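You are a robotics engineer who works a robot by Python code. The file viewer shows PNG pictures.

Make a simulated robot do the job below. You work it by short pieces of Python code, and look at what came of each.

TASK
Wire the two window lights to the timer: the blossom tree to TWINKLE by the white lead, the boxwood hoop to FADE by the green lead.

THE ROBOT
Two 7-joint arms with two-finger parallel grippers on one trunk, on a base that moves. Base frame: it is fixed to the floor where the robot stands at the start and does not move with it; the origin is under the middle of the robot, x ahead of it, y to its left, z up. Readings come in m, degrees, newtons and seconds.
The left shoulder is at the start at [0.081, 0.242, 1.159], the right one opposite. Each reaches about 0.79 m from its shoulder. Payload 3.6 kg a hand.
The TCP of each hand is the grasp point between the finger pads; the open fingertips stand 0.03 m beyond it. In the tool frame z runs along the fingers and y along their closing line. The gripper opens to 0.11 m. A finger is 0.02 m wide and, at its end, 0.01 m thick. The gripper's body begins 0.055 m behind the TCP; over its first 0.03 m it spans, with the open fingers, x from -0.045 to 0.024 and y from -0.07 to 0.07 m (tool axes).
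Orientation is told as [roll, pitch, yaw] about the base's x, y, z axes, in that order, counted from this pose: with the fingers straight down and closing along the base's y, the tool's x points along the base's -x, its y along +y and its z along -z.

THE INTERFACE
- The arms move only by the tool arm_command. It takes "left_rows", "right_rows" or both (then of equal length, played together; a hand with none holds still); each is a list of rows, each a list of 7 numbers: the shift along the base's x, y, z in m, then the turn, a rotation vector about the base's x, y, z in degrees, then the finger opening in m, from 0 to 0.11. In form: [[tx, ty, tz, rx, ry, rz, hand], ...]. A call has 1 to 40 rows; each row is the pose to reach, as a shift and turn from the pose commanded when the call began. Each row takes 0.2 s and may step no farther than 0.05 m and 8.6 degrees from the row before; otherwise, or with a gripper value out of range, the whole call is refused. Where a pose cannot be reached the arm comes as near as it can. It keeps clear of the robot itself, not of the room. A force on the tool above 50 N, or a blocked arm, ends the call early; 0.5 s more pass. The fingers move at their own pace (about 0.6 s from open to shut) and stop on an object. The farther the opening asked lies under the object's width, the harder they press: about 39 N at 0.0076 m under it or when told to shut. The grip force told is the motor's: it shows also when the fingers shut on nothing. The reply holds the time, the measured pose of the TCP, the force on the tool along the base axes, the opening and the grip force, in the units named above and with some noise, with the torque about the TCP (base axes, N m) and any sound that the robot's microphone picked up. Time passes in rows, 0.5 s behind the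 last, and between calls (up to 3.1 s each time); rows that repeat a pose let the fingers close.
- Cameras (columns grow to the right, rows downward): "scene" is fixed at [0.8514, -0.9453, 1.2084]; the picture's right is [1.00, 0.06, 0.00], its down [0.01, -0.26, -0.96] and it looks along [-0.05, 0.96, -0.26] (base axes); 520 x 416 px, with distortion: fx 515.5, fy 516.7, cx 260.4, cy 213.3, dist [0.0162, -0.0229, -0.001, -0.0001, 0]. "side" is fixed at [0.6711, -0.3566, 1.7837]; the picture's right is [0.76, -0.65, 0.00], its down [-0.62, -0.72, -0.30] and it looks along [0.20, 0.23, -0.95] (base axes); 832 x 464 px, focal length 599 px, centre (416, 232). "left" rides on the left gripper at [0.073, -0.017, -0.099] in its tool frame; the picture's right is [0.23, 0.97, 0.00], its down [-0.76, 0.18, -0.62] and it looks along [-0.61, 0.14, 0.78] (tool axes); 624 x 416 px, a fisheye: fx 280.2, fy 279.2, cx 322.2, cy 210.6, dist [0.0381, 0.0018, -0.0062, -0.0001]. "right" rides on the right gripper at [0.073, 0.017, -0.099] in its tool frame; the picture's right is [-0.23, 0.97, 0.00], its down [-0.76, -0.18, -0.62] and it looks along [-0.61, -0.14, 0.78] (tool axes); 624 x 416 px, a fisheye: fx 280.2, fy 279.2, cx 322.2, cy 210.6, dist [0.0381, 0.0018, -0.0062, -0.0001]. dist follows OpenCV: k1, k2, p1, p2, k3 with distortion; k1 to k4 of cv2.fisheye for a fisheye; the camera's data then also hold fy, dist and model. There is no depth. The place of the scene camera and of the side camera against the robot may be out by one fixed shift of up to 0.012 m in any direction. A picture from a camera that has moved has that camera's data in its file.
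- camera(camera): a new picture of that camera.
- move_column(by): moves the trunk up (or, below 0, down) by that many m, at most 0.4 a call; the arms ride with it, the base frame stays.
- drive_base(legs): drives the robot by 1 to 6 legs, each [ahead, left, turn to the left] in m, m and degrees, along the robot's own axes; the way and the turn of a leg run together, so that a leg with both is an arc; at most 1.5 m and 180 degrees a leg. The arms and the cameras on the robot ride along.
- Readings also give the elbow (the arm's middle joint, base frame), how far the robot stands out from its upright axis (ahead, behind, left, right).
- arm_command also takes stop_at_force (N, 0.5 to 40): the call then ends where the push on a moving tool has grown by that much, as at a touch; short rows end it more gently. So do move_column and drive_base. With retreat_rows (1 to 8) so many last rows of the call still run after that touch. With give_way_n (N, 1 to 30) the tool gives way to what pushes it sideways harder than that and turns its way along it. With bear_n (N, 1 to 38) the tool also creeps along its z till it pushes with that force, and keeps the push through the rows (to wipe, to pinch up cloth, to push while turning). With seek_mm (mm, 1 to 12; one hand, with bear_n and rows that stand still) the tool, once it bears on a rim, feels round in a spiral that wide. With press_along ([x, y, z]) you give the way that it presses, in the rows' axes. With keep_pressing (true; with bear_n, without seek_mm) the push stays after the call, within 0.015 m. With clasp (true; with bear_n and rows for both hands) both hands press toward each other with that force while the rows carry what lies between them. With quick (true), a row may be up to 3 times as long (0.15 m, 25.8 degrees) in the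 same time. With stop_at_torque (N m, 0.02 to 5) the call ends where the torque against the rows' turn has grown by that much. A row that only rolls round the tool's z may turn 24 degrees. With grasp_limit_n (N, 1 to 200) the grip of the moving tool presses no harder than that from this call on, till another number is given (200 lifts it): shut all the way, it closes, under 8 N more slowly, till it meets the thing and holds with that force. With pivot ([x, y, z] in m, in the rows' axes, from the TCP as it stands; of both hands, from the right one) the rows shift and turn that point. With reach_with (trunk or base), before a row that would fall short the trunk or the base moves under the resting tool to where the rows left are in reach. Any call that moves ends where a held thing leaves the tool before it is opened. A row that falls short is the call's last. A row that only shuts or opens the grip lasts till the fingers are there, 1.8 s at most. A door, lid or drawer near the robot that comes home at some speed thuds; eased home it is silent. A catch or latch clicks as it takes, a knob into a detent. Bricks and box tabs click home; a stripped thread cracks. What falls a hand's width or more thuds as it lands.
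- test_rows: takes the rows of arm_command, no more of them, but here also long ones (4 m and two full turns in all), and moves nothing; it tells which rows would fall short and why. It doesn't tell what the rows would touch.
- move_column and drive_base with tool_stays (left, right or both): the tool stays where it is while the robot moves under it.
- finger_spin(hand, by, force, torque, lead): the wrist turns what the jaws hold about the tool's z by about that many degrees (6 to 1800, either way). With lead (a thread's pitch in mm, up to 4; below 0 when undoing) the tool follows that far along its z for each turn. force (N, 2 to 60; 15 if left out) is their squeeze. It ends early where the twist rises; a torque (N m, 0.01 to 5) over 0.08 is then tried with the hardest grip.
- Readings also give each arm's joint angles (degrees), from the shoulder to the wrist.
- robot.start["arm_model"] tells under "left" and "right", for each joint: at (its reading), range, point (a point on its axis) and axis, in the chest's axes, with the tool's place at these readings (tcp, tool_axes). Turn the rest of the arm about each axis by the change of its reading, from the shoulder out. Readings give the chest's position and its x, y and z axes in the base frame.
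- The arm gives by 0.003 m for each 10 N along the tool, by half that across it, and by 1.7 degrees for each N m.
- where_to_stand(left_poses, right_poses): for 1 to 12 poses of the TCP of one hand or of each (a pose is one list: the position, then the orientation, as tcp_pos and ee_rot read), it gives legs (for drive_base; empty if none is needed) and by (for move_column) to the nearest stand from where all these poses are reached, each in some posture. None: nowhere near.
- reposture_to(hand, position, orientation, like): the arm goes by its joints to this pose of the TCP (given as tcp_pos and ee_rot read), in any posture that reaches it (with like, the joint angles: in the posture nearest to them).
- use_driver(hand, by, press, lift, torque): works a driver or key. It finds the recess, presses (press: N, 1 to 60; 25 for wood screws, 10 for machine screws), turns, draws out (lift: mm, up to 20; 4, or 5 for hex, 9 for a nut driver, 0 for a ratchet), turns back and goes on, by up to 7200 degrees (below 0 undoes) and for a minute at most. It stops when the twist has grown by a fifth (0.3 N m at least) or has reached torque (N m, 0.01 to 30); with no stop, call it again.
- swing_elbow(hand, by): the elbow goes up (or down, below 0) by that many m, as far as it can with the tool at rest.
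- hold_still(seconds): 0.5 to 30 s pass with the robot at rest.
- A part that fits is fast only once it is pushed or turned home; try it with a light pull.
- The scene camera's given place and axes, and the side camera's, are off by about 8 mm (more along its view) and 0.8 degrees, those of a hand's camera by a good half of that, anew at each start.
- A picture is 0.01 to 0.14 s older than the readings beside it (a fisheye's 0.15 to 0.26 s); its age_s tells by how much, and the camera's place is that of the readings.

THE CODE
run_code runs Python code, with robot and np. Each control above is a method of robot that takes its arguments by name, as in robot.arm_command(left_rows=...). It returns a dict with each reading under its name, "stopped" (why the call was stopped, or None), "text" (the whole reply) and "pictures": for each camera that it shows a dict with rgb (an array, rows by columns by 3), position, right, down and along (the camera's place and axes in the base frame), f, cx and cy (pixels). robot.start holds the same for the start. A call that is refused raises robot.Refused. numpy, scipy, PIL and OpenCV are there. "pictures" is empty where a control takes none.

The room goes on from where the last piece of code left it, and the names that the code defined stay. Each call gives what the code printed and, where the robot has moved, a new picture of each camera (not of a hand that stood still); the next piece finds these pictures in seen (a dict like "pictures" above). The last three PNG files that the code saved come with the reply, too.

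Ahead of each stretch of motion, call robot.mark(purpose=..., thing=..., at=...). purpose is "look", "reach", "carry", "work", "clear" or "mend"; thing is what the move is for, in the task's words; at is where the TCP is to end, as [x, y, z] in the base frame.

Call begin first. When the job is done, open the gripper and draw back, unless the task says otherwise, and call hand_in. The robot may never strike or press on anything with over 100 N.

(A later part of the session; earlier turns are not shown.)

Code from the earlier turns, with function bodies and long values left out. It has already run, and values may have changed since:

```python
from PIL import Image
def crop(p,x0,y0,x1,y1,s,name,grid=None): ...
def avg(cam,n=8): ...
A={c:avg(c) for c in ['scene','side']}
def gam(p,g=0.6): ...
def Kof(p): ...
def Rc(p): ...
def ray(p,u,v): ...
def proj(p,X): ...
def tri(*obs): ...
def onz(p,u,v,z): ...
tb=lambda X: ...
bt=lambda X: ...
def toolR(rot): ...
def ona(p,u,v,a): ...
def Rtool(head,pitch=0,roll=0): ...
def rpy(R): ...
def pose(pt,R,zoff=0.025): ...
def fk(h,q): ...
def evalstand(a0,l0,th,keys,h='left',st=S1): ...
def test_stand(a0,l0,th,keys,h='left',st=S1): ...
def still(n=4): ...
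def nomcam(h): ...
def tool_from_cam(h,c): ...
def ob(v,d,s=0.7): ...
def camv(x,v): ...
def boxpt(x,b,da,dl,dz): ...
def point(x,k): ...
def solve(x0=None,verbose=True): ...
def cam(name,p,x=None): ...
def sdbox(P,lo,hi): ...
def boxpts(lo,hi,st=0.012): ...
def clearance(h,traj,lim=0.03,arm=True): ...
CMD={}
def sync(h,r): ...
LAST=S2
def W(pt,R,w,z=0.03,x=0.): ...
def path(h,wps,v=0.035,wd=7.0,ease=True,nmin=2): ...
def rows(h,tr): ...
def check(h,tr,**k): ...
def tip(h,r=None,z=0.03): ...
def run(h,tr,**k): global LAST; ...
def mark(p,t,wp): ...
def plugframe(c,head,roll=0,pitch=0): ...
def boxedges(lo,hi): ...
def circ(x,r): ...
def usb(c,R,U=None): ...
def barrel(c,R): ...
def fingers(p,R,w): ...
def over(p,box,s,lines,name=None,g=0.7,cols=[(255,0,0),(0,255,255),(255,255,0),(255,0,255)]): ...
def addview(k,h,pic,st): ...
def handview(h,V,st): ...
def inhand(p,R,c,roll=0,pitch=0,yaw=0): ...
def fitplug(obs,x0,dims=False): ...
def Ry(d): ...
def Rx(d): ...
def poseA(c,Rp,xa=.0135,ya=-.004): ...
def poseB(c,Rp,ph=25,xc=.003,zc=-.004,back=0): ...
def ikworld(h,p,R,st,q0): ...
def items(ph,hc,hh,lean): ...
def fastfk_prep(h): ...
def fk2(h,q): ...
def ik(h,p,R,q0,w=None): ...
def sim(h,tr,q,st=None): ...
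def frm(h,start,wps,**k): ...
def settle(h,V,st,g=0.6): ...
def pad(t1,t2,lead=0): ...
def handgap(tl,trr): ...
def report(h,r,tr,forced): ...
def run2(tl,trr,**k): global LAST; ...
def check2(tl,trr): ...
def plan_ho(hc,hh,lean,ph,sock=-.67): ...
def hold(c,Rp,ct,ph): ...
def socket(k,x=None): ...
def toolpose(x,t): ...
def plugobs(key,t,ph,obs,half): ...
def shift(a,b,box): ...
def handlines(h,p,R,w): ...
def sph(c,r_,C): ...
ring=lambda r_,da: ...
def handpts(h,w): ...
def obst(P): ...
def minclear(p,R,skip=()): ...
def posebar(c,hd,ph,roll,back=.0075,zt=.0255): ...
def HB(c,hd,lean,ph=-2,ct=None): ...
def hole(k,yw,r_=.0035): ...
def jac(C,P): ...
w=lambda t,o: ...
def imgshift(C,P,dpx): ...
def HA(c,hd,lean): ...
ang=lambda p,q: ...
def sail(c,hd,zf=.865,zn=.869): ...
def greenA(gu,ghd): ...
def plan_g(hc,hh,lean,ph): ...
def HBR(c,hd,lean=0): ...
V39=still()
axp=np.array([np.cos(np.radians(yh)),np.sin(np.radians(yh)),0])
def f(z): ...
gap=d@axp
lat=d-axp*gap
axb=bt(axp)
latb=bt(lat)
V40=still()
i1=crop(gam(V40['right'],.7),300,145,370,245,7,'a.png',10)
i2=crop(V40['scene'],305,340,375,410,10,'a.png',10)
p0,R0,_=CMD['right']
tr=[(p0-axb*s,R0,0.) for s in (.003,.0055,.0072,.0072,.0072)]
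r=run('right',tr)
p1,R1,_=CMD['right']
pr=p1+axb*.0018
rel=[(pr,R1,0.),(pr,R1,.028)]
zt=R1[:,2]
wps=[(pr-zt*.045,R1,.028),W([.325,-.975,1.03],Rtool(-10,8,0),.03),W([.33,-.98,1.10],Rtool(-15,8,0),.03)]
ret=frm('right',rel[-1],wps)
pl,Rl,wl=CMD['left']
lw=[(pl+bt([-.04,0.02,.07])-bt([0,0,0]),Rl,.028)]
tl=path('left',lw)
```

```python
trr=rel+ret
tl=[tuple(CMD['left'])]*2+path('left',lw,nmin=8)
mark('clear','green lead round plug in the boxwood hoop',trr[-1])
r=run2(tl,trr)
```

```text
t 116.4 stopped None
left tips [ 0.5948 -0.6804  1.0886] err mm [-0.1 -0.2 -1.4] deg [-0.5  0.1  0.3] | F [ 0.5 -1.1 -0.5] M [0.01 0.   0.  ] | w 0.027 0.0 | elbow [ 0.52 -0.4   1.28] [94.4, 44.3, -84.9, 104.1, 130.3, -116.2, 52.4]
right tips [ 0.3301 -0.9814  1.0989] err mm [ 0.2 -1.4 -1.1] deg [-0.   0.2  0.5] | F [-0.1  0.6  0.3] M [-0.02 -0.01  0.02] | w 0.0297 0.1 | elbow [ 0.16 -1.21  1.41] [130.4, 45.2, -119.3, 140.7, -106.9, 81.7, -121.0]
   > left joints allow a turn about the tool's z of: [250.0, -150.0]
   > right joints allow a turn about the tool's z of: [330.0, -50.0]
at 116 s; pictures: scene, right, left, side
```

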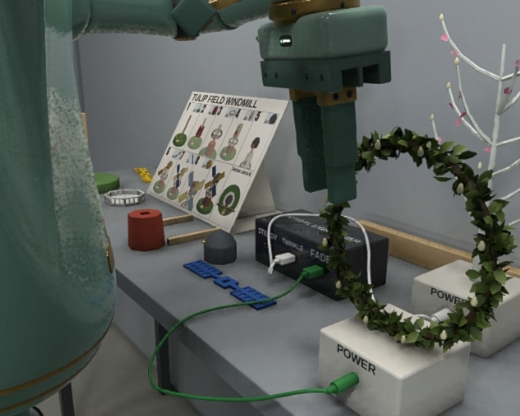

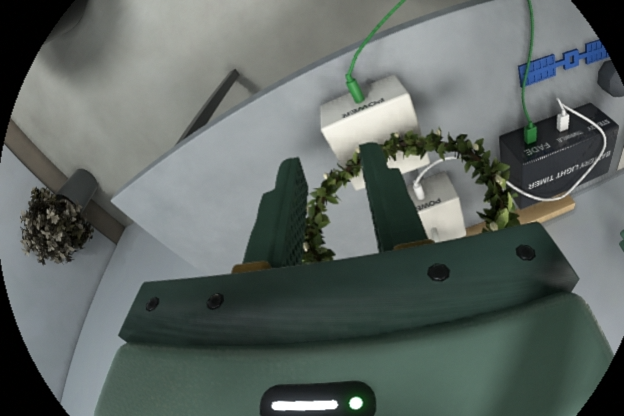

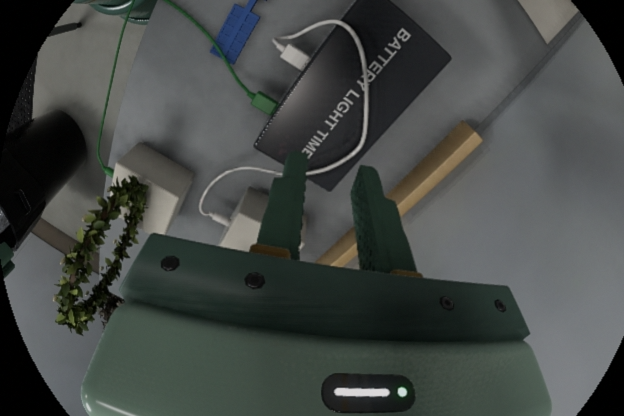

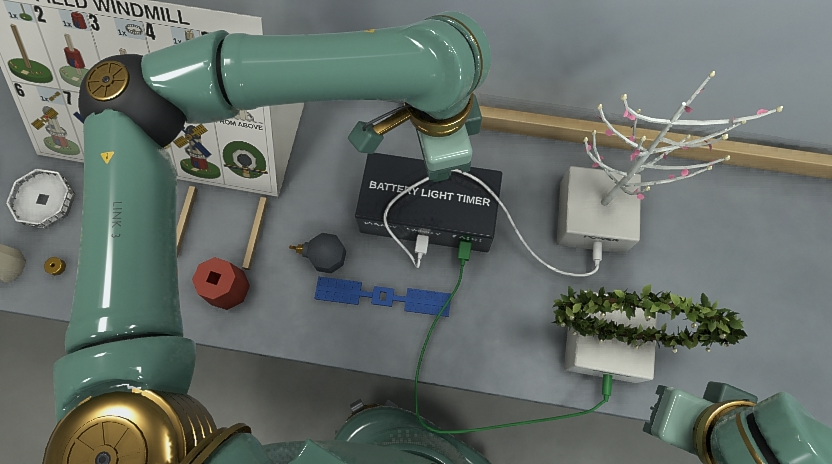

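```python
from PIL import Image
S=still(4)
def rgb(x): return np.asarray(x['rgb'] if isinstance(x,dict) else x).astype(np.uint8)
def cr(im,b,s): 
    i=Image.fromarray(rgb(im)).crop(b); return i.resize((i.width*s,i.height*s),Image.LANCZOS)
cr(S['scene'],(170,190,480,416),4).save('f_scene.png')
a=cr(A['side'],(270,120,770,450),2);b=cr(S['side'],(270,120,770,450),2)
o=Image.new('RGB',(a.width,a.height*2));o.paste(a,(0,0));o.paste(b,(0,a.height));o.save('f_side.png')
cr(S['right'],(310,20,624,240),4).save('f_right.png')
```

```text
at 116 s; pictures: f_scene.png, f_side.png, f_right.png
```

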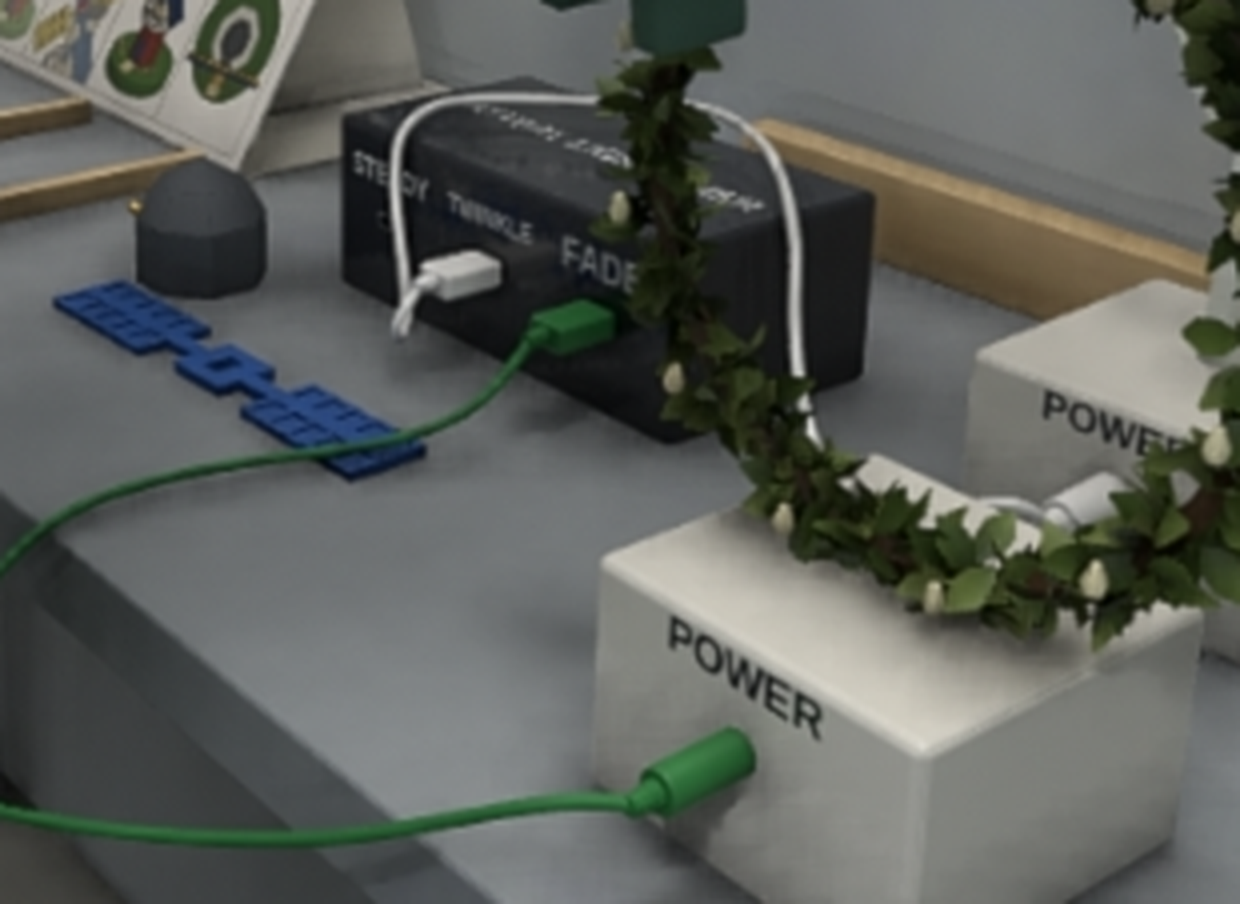

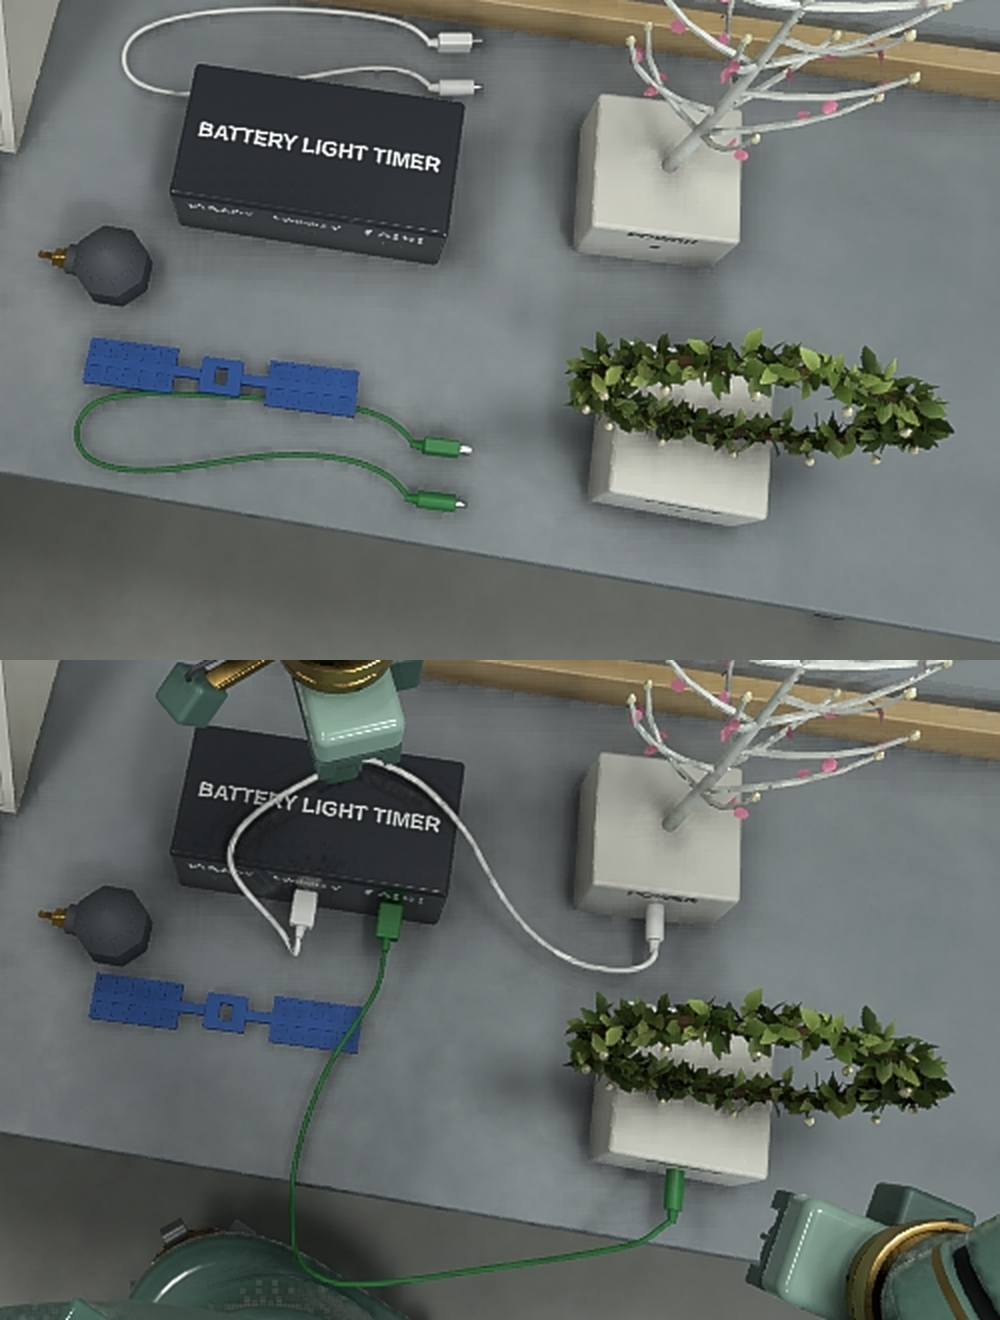

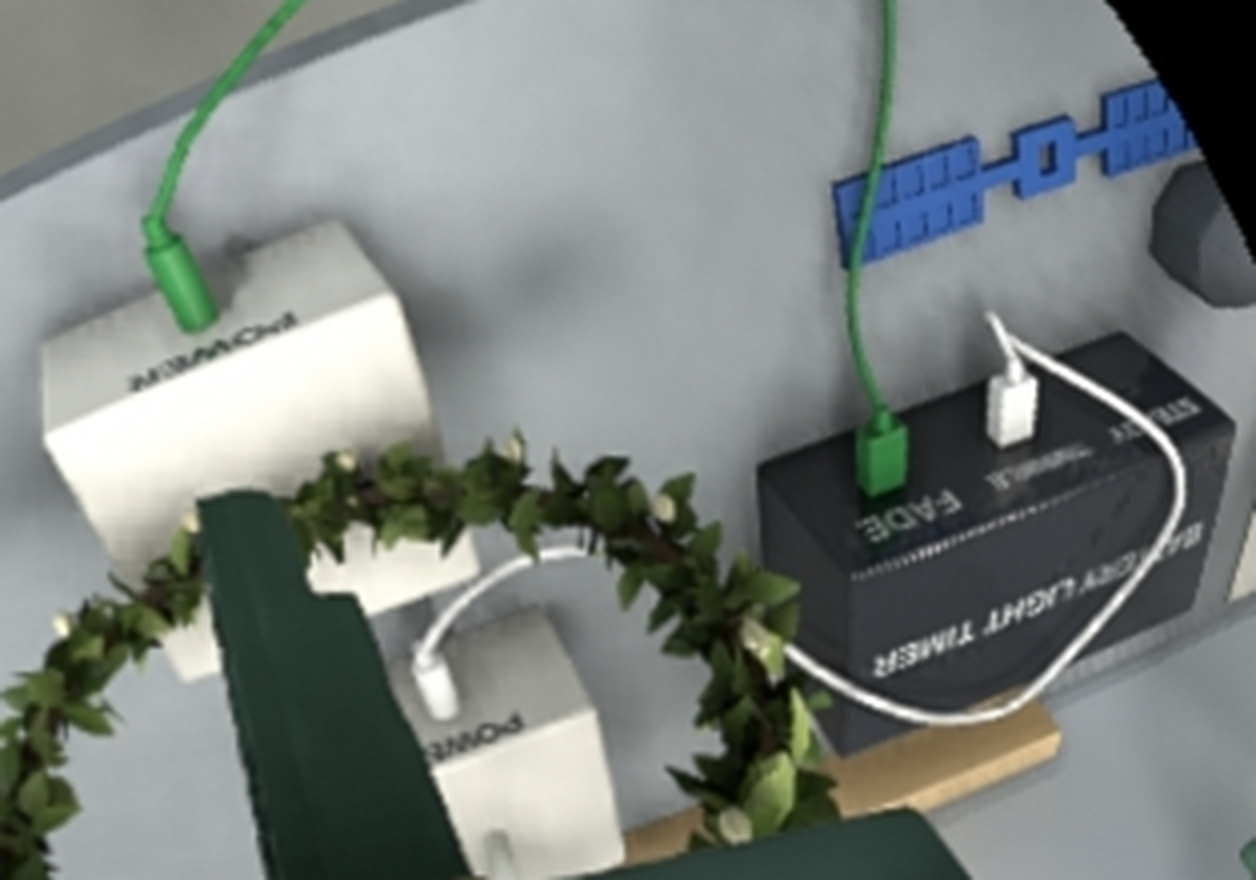

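Request:
hand_in()

```text
Handed in.
```

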